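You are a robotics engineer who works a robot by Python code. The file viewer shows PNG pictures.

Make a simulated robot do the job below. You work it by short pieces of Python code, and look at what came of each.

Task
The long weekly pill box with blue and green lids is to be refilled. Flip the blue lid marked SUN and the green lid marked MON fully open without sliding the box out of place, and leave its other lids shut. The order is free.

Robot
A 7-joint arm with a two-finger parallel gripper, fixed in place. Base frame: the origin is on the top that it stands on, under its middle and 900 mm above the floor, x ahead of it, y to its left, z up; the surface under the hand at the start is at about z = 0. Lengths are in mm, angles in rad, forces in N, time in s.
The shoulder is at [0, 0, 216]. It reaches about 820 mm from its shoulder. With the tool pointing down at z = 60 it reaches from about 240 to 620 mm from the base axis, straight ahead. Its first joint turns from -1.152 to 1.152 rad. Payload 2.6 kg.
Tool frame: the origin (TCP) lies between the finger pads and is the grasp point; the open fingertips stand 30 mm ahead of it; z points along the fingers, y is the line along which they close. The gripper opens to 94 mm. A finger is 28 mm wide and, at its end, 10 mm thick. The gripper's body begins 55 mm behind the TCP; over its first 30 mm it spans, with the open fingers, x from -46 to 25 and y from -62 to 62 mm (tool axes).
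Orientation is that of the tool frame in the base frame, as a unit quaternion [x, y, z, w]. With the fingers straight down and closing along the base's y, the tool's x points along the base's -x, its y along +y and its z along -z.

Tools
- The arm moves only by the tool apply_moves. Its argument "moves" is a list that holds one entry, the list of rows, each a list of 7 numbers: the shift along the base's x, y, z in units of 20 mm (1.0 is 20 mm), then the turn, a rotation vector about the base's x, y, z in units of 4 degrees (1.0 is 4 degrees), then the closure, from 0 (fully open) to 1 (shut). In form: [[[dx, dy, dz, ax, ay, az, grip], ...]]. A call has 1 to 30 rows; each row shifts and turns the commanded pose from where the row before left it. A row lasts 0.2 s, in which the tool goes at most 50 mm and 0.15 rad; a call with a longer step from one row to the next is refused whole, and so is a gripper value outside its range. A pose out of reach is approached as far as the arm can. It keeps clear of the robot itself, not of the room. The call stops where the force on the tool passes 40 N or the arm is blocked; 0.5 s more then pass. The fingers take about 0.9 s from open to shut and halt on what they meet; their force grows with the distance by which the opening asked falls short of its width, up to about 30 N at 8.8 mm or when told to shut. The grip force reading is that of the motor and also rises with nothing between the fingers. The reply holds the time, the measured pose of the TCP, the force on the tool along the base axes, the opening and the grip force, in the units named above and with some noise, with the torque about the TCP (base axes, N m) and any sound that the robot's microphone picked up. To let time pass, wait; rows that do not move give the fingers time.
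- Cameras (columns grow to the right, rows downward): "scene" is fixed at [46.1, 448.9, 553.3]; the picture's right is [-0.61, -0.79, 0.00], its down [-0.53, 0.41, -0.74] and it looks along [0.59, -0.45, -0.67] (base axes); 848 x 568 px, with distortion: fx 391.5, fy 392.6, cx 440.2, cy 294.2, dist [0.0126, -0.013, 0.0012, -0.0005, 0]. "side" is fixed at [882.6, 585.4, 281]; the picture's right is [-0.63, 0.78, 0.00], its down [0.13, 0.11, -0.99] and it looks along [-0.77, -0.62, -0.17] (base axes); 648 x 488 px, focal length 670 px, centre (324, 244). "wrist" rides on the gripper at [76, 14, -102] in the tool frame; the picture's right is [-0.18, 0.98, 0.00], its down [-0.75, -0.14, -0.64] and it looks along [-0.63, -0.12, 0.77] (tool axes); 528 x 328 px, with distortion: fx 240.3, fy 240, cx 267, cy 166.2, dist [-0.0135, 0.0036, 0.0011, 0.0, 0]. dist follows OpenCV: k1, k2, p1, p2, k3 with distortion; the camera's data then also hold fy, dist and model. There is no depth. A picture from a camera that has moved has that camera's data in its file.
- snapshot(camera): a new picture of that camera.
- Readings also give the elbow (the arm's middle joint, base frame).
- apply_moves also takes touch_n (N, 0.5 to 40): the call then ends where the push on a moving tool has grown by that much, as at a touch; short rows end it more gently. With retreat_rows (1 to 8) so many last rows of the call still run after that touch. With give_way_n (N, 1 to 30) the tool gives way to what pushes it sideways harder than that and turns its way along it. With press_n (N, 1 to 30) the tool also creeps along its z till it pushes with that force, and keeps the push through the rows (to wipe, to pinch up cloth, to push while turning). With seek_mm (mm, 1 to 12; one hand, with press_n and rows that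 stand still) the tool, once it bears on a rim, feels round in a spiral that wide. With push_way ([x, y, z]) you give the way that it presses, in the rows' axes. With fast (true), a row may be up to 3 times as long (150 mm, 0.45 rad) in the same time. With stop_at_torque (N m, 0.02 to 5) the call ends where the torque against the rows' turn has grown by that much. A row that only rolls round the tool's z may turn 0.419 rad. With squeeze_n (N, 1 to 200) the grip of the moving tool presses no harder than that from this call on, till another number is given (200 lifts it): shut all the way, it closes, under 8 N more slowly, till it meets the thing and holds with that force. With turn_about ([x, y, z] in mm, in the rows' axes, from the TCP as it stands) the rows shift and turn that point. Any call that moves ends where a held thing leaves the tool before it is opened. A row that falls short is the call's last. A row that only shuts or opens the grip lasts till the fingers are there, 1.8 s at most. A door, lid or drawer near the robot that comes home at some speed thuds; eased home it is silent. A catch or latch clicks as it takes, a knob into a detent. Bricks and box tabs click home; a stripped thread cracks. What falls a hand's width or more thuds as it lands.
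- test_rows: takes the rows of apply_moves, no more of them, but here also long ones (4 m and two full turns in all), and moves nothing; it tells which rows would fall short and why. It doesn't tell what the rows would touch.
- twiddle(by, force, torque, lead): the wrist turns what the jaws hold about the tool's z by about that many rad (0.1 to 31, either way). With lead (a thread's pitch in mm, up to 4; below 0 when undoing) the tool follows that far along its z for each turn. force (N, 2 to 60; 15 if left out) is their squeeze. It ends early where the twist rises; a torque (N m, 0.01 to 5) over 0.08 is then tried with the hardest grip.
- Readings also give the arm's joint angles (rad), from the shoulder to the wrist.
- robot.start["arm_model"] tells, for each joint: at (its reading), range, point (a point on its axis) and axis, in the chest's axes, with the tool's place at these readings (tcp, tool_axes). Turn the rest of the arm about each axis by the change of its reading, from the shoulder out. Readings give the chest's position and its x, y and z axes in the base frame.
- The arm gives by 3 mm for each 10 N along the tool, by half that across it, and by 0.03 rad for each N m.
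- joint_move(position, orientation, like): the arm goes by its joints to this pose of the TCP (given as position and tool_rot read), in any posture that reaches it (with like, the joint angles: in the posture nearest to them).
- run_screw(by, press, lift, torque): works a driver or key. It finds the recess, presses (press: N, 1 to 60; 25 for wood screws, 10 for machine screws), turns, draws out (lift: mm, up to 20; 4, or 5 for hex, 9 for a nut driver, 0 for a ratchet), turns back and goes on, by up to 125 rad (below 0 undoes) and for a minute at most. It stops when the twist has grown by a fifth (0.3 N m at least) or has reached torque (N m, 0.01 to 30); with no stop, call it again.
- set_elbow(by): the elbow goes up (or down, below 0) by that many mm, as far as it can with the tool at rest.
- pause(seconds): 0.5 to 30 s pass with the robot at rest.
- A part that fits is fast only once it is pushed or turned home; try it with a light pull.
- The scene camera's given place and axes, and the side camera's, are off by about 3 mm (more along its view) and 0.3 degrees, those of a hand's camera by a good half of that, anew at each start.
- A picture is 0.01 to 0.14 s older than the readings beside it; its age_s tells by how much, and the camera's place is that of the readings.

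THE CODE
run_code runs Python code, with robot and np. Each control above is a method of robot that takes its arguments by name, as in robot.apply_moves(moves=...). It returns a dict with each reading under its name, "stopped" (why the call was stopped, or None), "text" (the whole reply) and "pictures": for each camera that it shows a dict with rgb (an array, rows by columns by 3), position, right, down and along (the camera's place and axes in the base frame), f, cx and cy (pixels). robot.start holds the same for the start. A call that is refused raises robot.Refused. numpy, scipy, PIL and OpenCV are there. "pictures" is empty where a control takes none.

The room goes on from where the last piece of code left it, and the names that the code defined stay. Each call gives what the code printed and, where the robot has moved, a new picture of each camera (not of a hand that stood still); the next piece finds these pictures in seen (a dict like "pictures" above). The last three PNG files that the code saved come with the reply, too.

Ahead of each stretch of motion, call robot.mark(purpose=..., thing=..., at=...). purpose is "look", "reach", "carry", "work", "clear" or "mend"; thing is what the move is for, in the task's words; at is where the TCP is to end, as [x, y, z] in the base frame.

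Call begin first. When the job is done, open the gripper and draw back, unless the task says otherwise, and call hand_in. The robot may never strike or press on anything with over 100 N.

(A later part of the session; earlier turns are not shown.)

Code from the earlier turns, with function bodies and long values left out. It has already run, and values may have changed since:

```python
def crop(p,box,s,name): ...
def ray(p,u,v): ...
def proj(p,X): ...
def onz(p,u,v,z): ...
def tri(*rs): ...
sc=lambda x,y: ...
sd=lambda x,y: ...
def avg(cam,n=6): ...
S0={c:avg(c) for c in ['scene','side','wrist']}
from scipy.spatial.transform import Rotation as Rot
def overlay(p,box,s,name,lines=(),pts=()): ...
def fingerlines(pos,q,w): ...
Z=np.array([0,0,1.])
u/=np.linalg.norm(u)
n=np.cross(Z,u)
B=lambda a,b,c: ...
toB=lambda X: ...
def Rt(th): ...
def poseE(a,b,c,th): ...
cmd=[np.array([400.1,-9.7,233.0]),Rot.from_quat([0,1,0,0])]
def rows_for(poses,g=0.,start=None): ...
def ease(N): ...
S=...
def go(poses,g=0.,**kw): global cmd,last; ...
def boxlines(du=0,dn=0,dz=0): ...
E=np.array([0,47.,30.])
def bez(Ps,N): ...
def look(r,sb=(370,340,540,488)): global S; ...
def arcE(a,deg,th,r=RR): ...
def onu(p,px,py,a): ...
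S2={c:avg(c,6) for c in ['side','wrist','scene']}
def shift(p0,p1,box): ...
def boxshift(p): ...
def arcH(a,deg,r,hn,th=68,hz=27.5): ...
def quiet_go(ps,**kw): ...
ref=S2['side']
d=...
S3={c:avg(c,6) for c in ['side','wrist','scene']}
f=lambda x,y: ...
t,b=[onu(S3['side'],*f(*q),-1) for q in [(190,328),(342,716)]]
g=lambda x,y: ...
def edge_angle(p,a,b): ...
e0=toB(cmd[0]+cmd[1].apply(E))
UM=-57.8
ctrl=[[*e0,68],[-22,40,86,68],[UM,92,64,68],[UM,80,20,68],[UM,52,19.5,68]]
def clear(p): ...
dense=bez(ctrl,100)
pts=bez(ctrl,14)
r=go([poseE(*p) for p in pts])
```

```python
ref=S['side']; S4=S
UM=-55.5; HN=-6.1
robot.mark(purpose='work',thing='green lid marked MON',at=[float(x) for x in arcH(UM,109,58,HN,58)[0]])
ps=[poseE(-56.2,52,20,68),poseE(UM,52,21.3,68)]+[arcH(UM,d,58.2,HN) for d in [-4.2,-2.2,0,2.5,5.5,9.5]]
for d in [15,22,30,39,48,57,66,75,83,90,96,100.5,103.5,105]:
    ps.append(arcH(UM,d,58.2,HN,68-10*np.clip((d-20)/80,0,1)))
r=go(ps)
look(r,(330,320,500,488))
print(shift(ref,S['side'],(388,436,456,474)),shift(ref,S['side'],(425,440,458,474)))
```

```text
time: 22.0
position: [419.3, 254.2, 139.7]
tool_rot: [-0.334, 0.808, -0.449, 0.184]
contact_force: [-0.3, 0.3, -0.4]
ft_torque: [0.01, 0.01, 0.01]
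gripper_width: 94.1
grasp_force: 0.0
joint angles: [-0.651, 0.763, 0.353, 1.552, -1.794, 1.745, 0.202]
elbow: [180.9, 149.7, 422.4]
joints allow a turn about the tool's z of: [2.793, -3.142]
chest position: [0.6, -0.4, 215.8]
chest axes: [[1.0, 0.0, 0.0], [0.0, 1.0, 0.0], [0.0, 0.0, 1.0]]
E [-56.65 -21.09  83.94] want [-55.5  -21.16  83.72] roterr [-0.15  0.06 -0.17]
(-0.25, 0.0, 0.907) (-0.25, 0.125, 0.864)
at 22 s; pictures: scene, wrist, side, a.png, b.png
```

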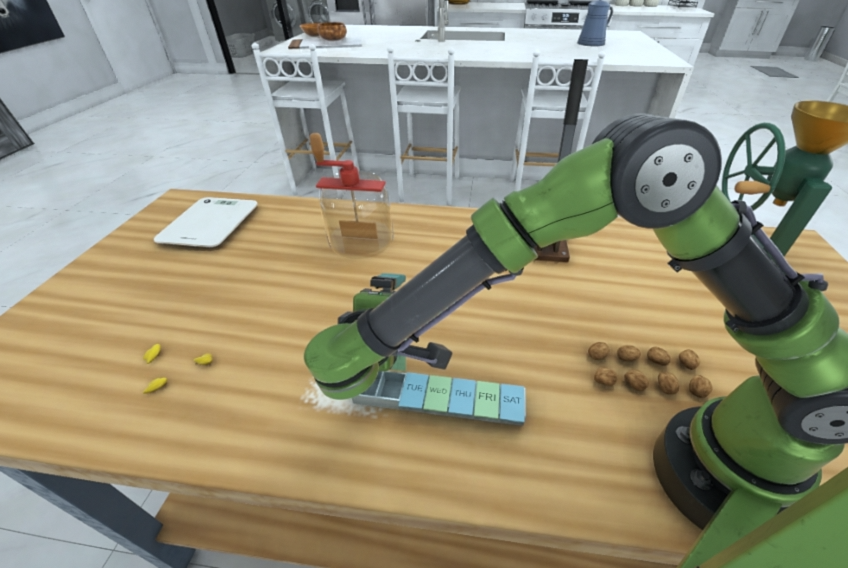

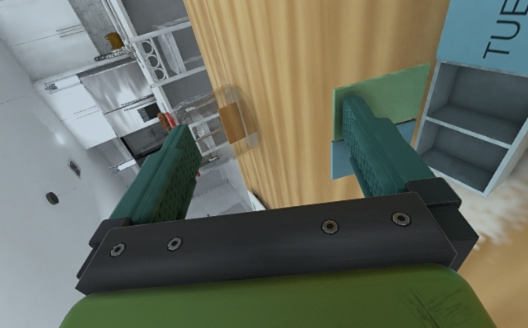

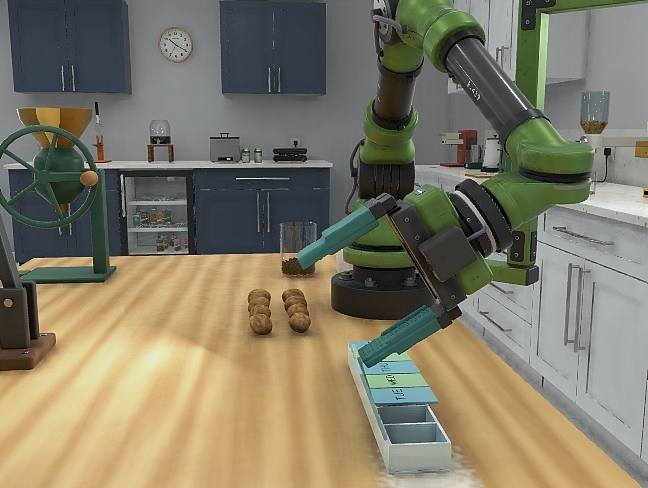

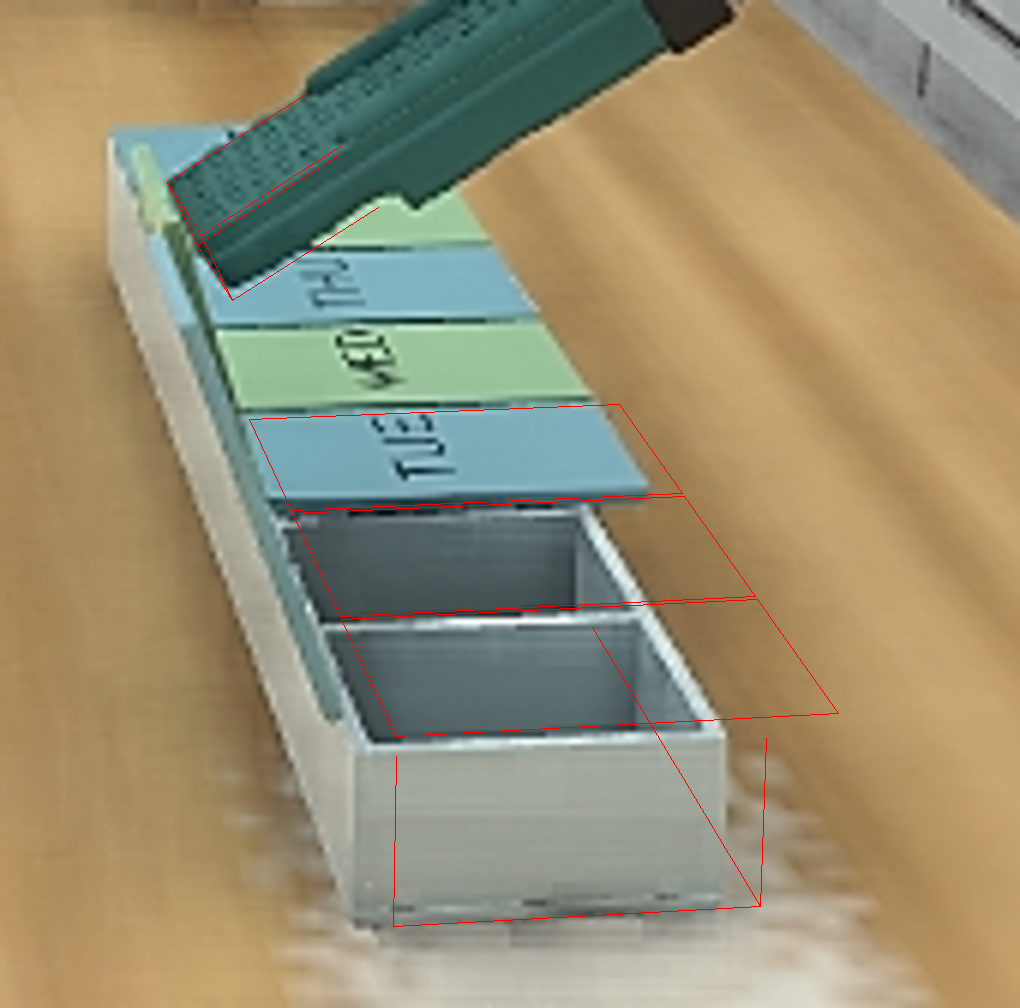

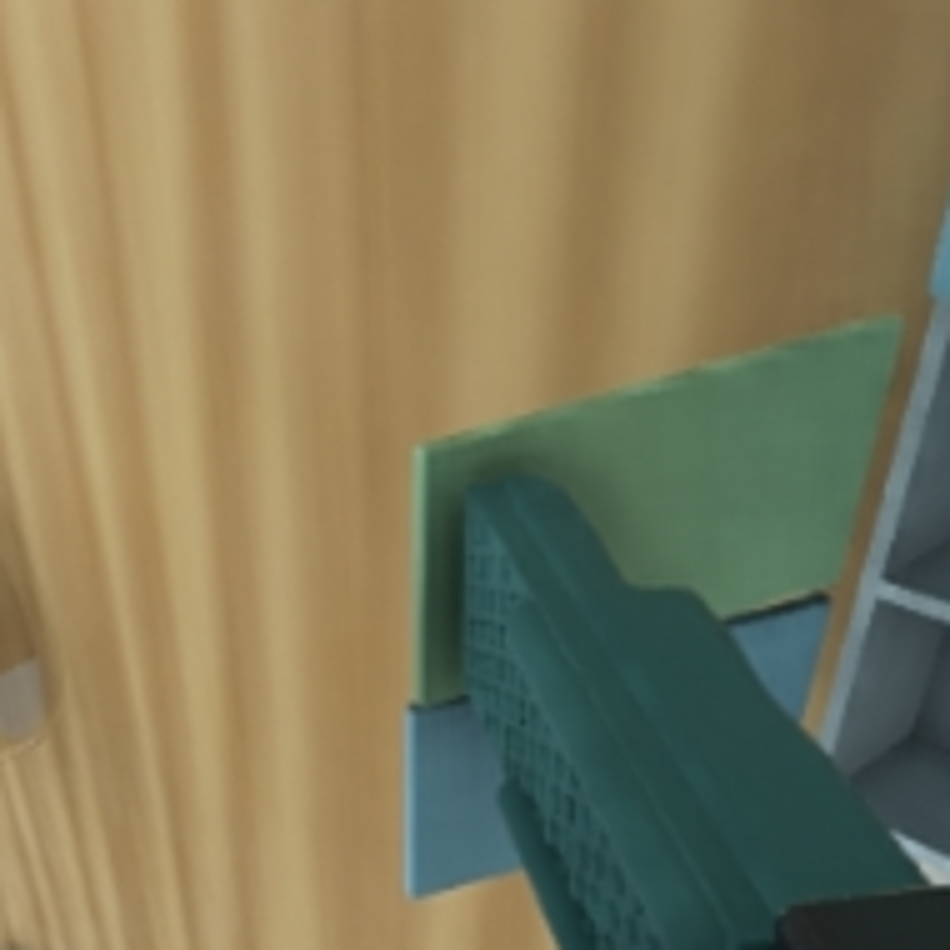

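```python
ref=S['side']; S5=S
d=105
for step in [3.5,1.5,1.5]:
    r=quiet_go([arcH(UM,d+step/2,58,HN,58),arcH(UM,d+step,58,HN,58)]); d+=step
    p=avg('side',3)
    s1=shift(ref,p,(388,420,456,474)); s2=shift(ref,p,(405,385,455,450))
    print(d,s1,s2,r['contact_force'])
    if r['stopped'] or abs(s1[0])>0.45 or abs(s2[0])>0.45: break
look(r,(330,320,500,488))
print(shift(ref,S['side'],(388,420,456,474)),toB(np.array(r['position'])+Rot.from_quat(r['tool_rot']).apply(E)))
```

```text
108.5 (-1.125, 0.125, 0.968) (-1.0, 0.125, 0.974) [-0.6, 0.6, 0.3]
(-1.125, 0.125, 0.968) [-54.9  -25.54  83.15]
at 23 s; pictures: scene, wrist, side, a.png, b.png
```

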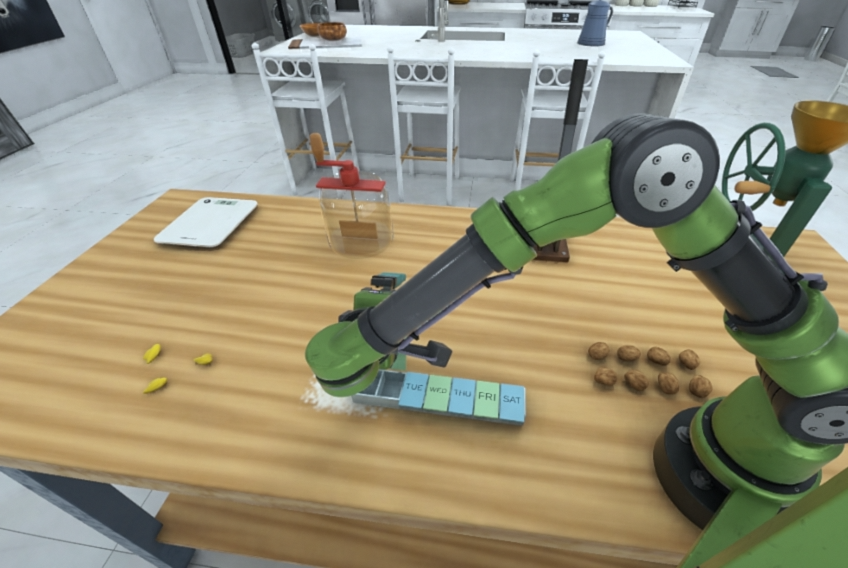

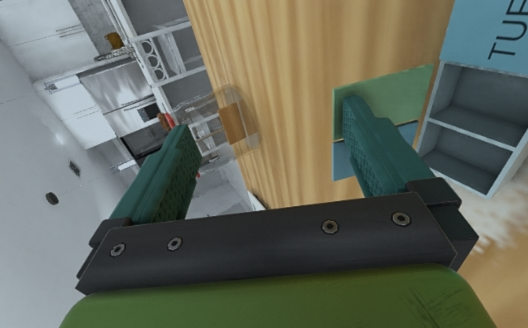

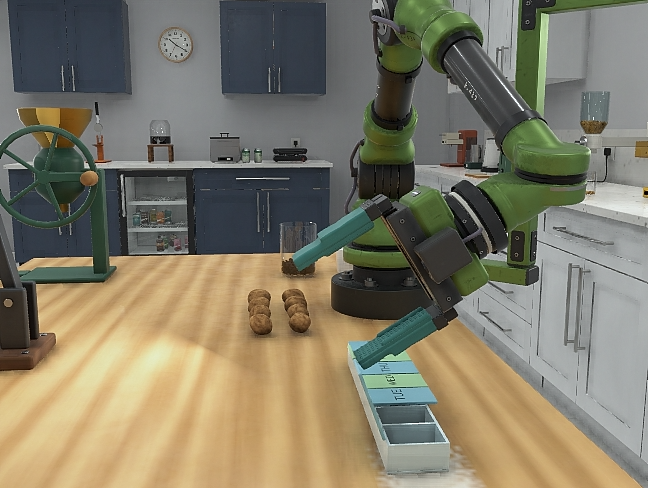

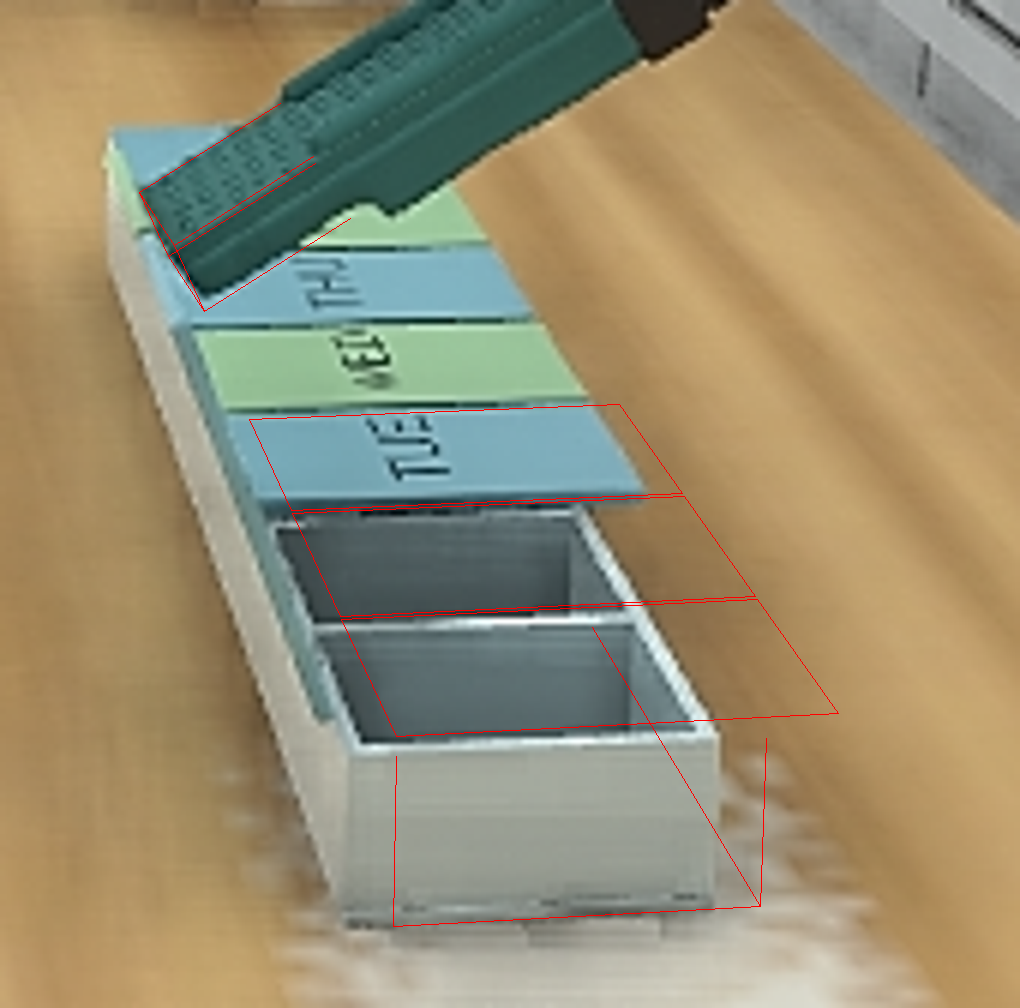

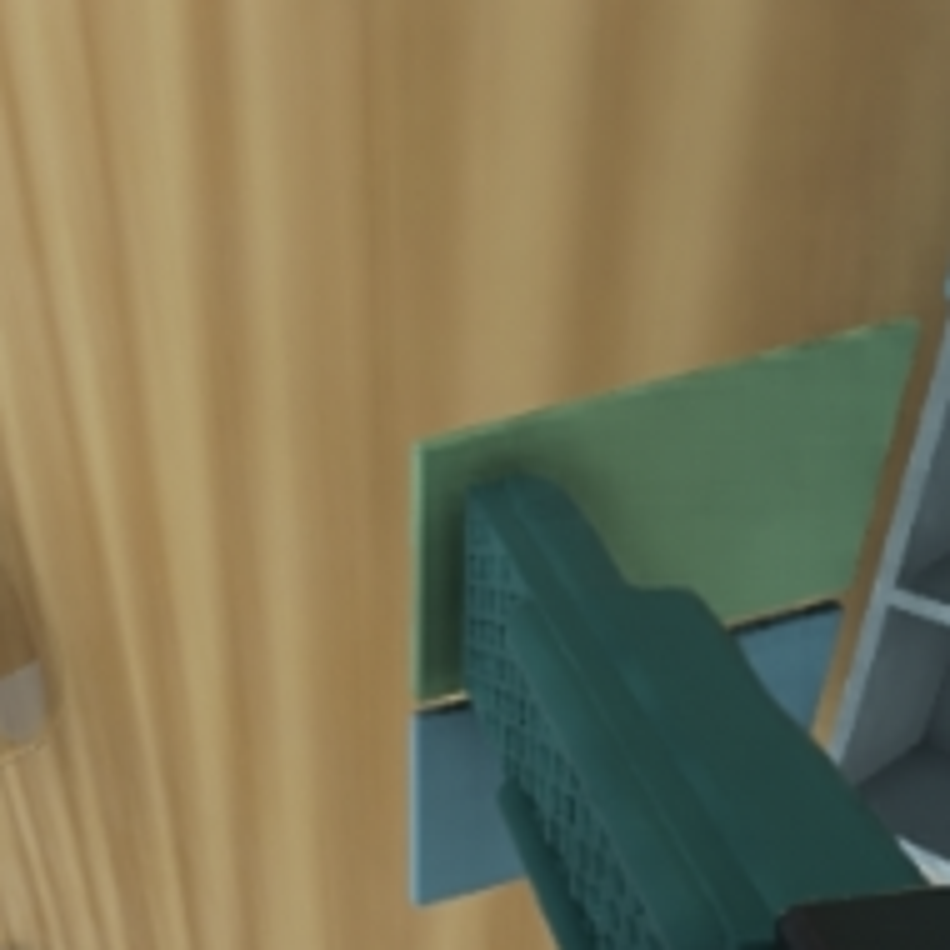

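```python
e0=toB(cmd[0]+cmd[1].apply(E))
pts=bez([[*e0,58],[UM,e0[1]+35,e0[2]+18,58],[UM,e0[1]+60,e0[2]+95,58]],8)
ps=[poseE(*p) for p in pts]
print(robot.test_rows(moves=[rows_for(ps)])['text'])
robot.mark(purpose='clear',thing='pill box',at=[float(x) for x in ps[-1][0]])
r=go(ps)
F={c:avg(c,5) for c in ['side','scene']}
overlay(F['side'],(330,320,500,488),6,'a.png',boxlines())
crop(F['scene'],(295,315,545,445),5,'b.png')
print('SAT',shift(S0['scene'],F['scene'],(478,380,530,426)),'WED',shift(S0['side'],F['side'],(375,365,435,400)))
```

```text
every row is in reach
time: 24.8
position: [378.9, 294.4, 234.6]
tool_rot: [-0.335, 0.808, -0.45, 0.184]
contact_force: [0.0, 0.6, 0.0]
ft_torque: [0.03, 0.02, -0.02]
gripper_width: 94.1
grasp_force: 0.0
joint angles: [-0.812, 0.627, 0.298, 1.428, -1.756, 1.963, -0.077]
elbow: [133.7, 154.0, 453.9]
joints allow a turn about the tool's z of: [3.142, -2.793]
chest position: [0.6, -0.4, 215.8]
chest axes: [[1.0, 0.0, 0.0], [0.0, 1.0, 0.0], [0.0, 0.0, 1.0]]
E [-56.88  35.83 178.85] want [-55.5  35.5 177.5] roterr [-0.26  0.08 -0.1 ]
SAT (-0.25, -0.875, 0.983) WED (-3.25, 0.125, 0.78)
at 25 s; pictures: scene, wrist, side, a.png, b.png
```

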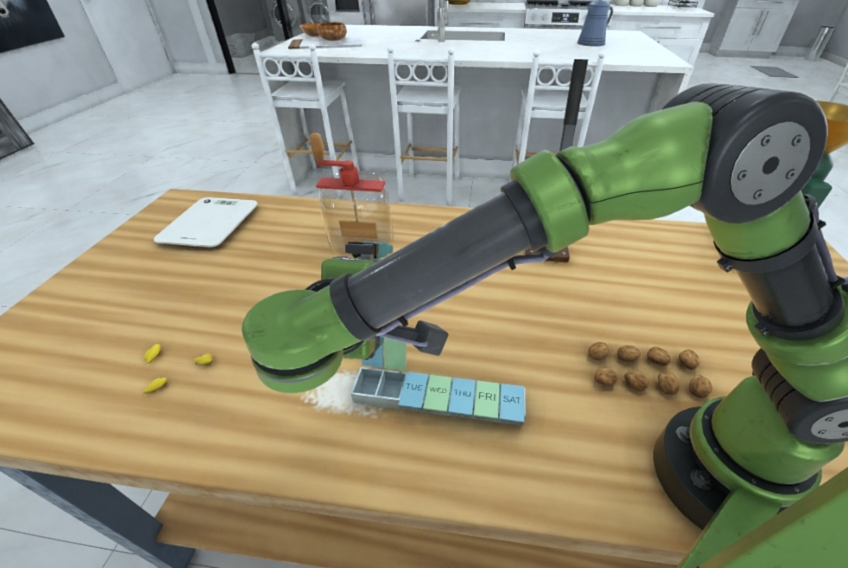

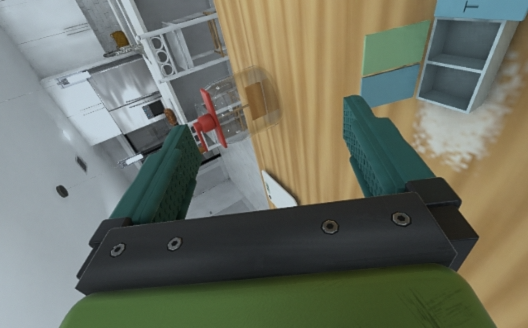

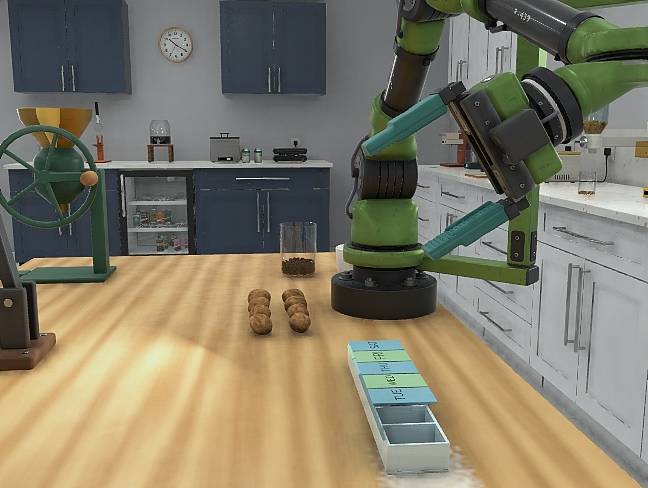

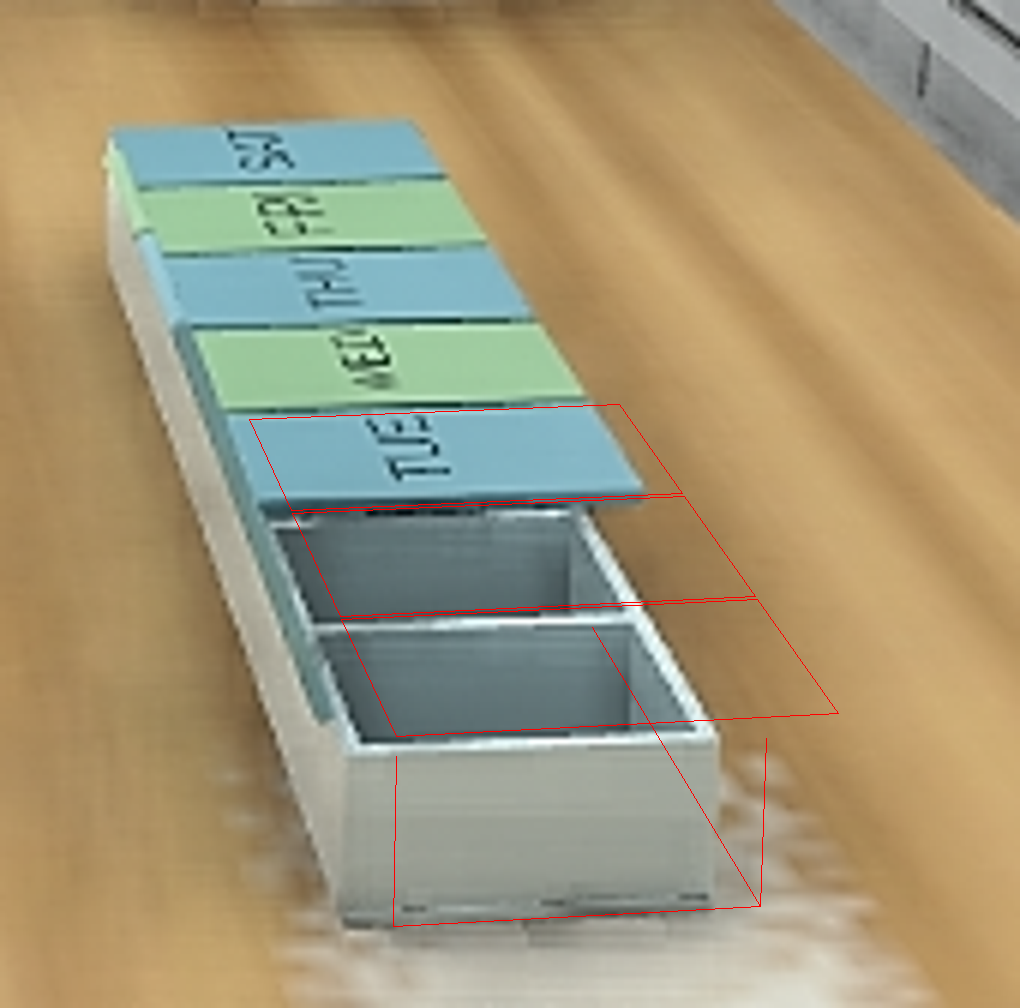

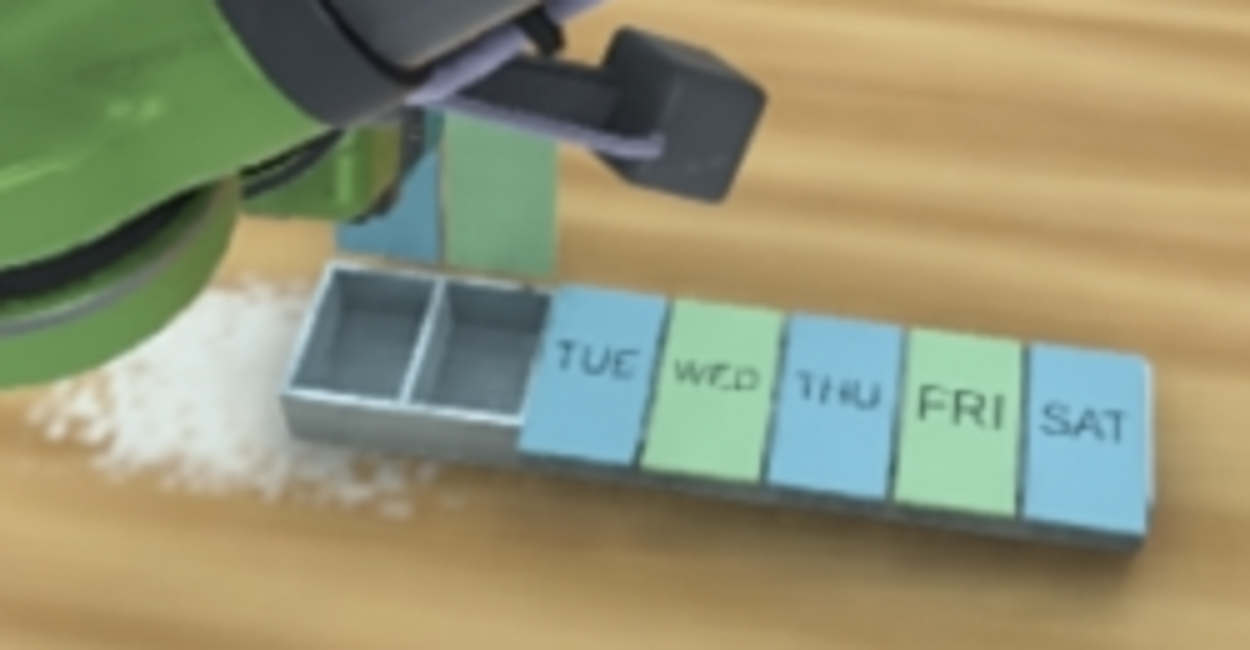

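Request:
hand_in()

```text
Handed in.
```

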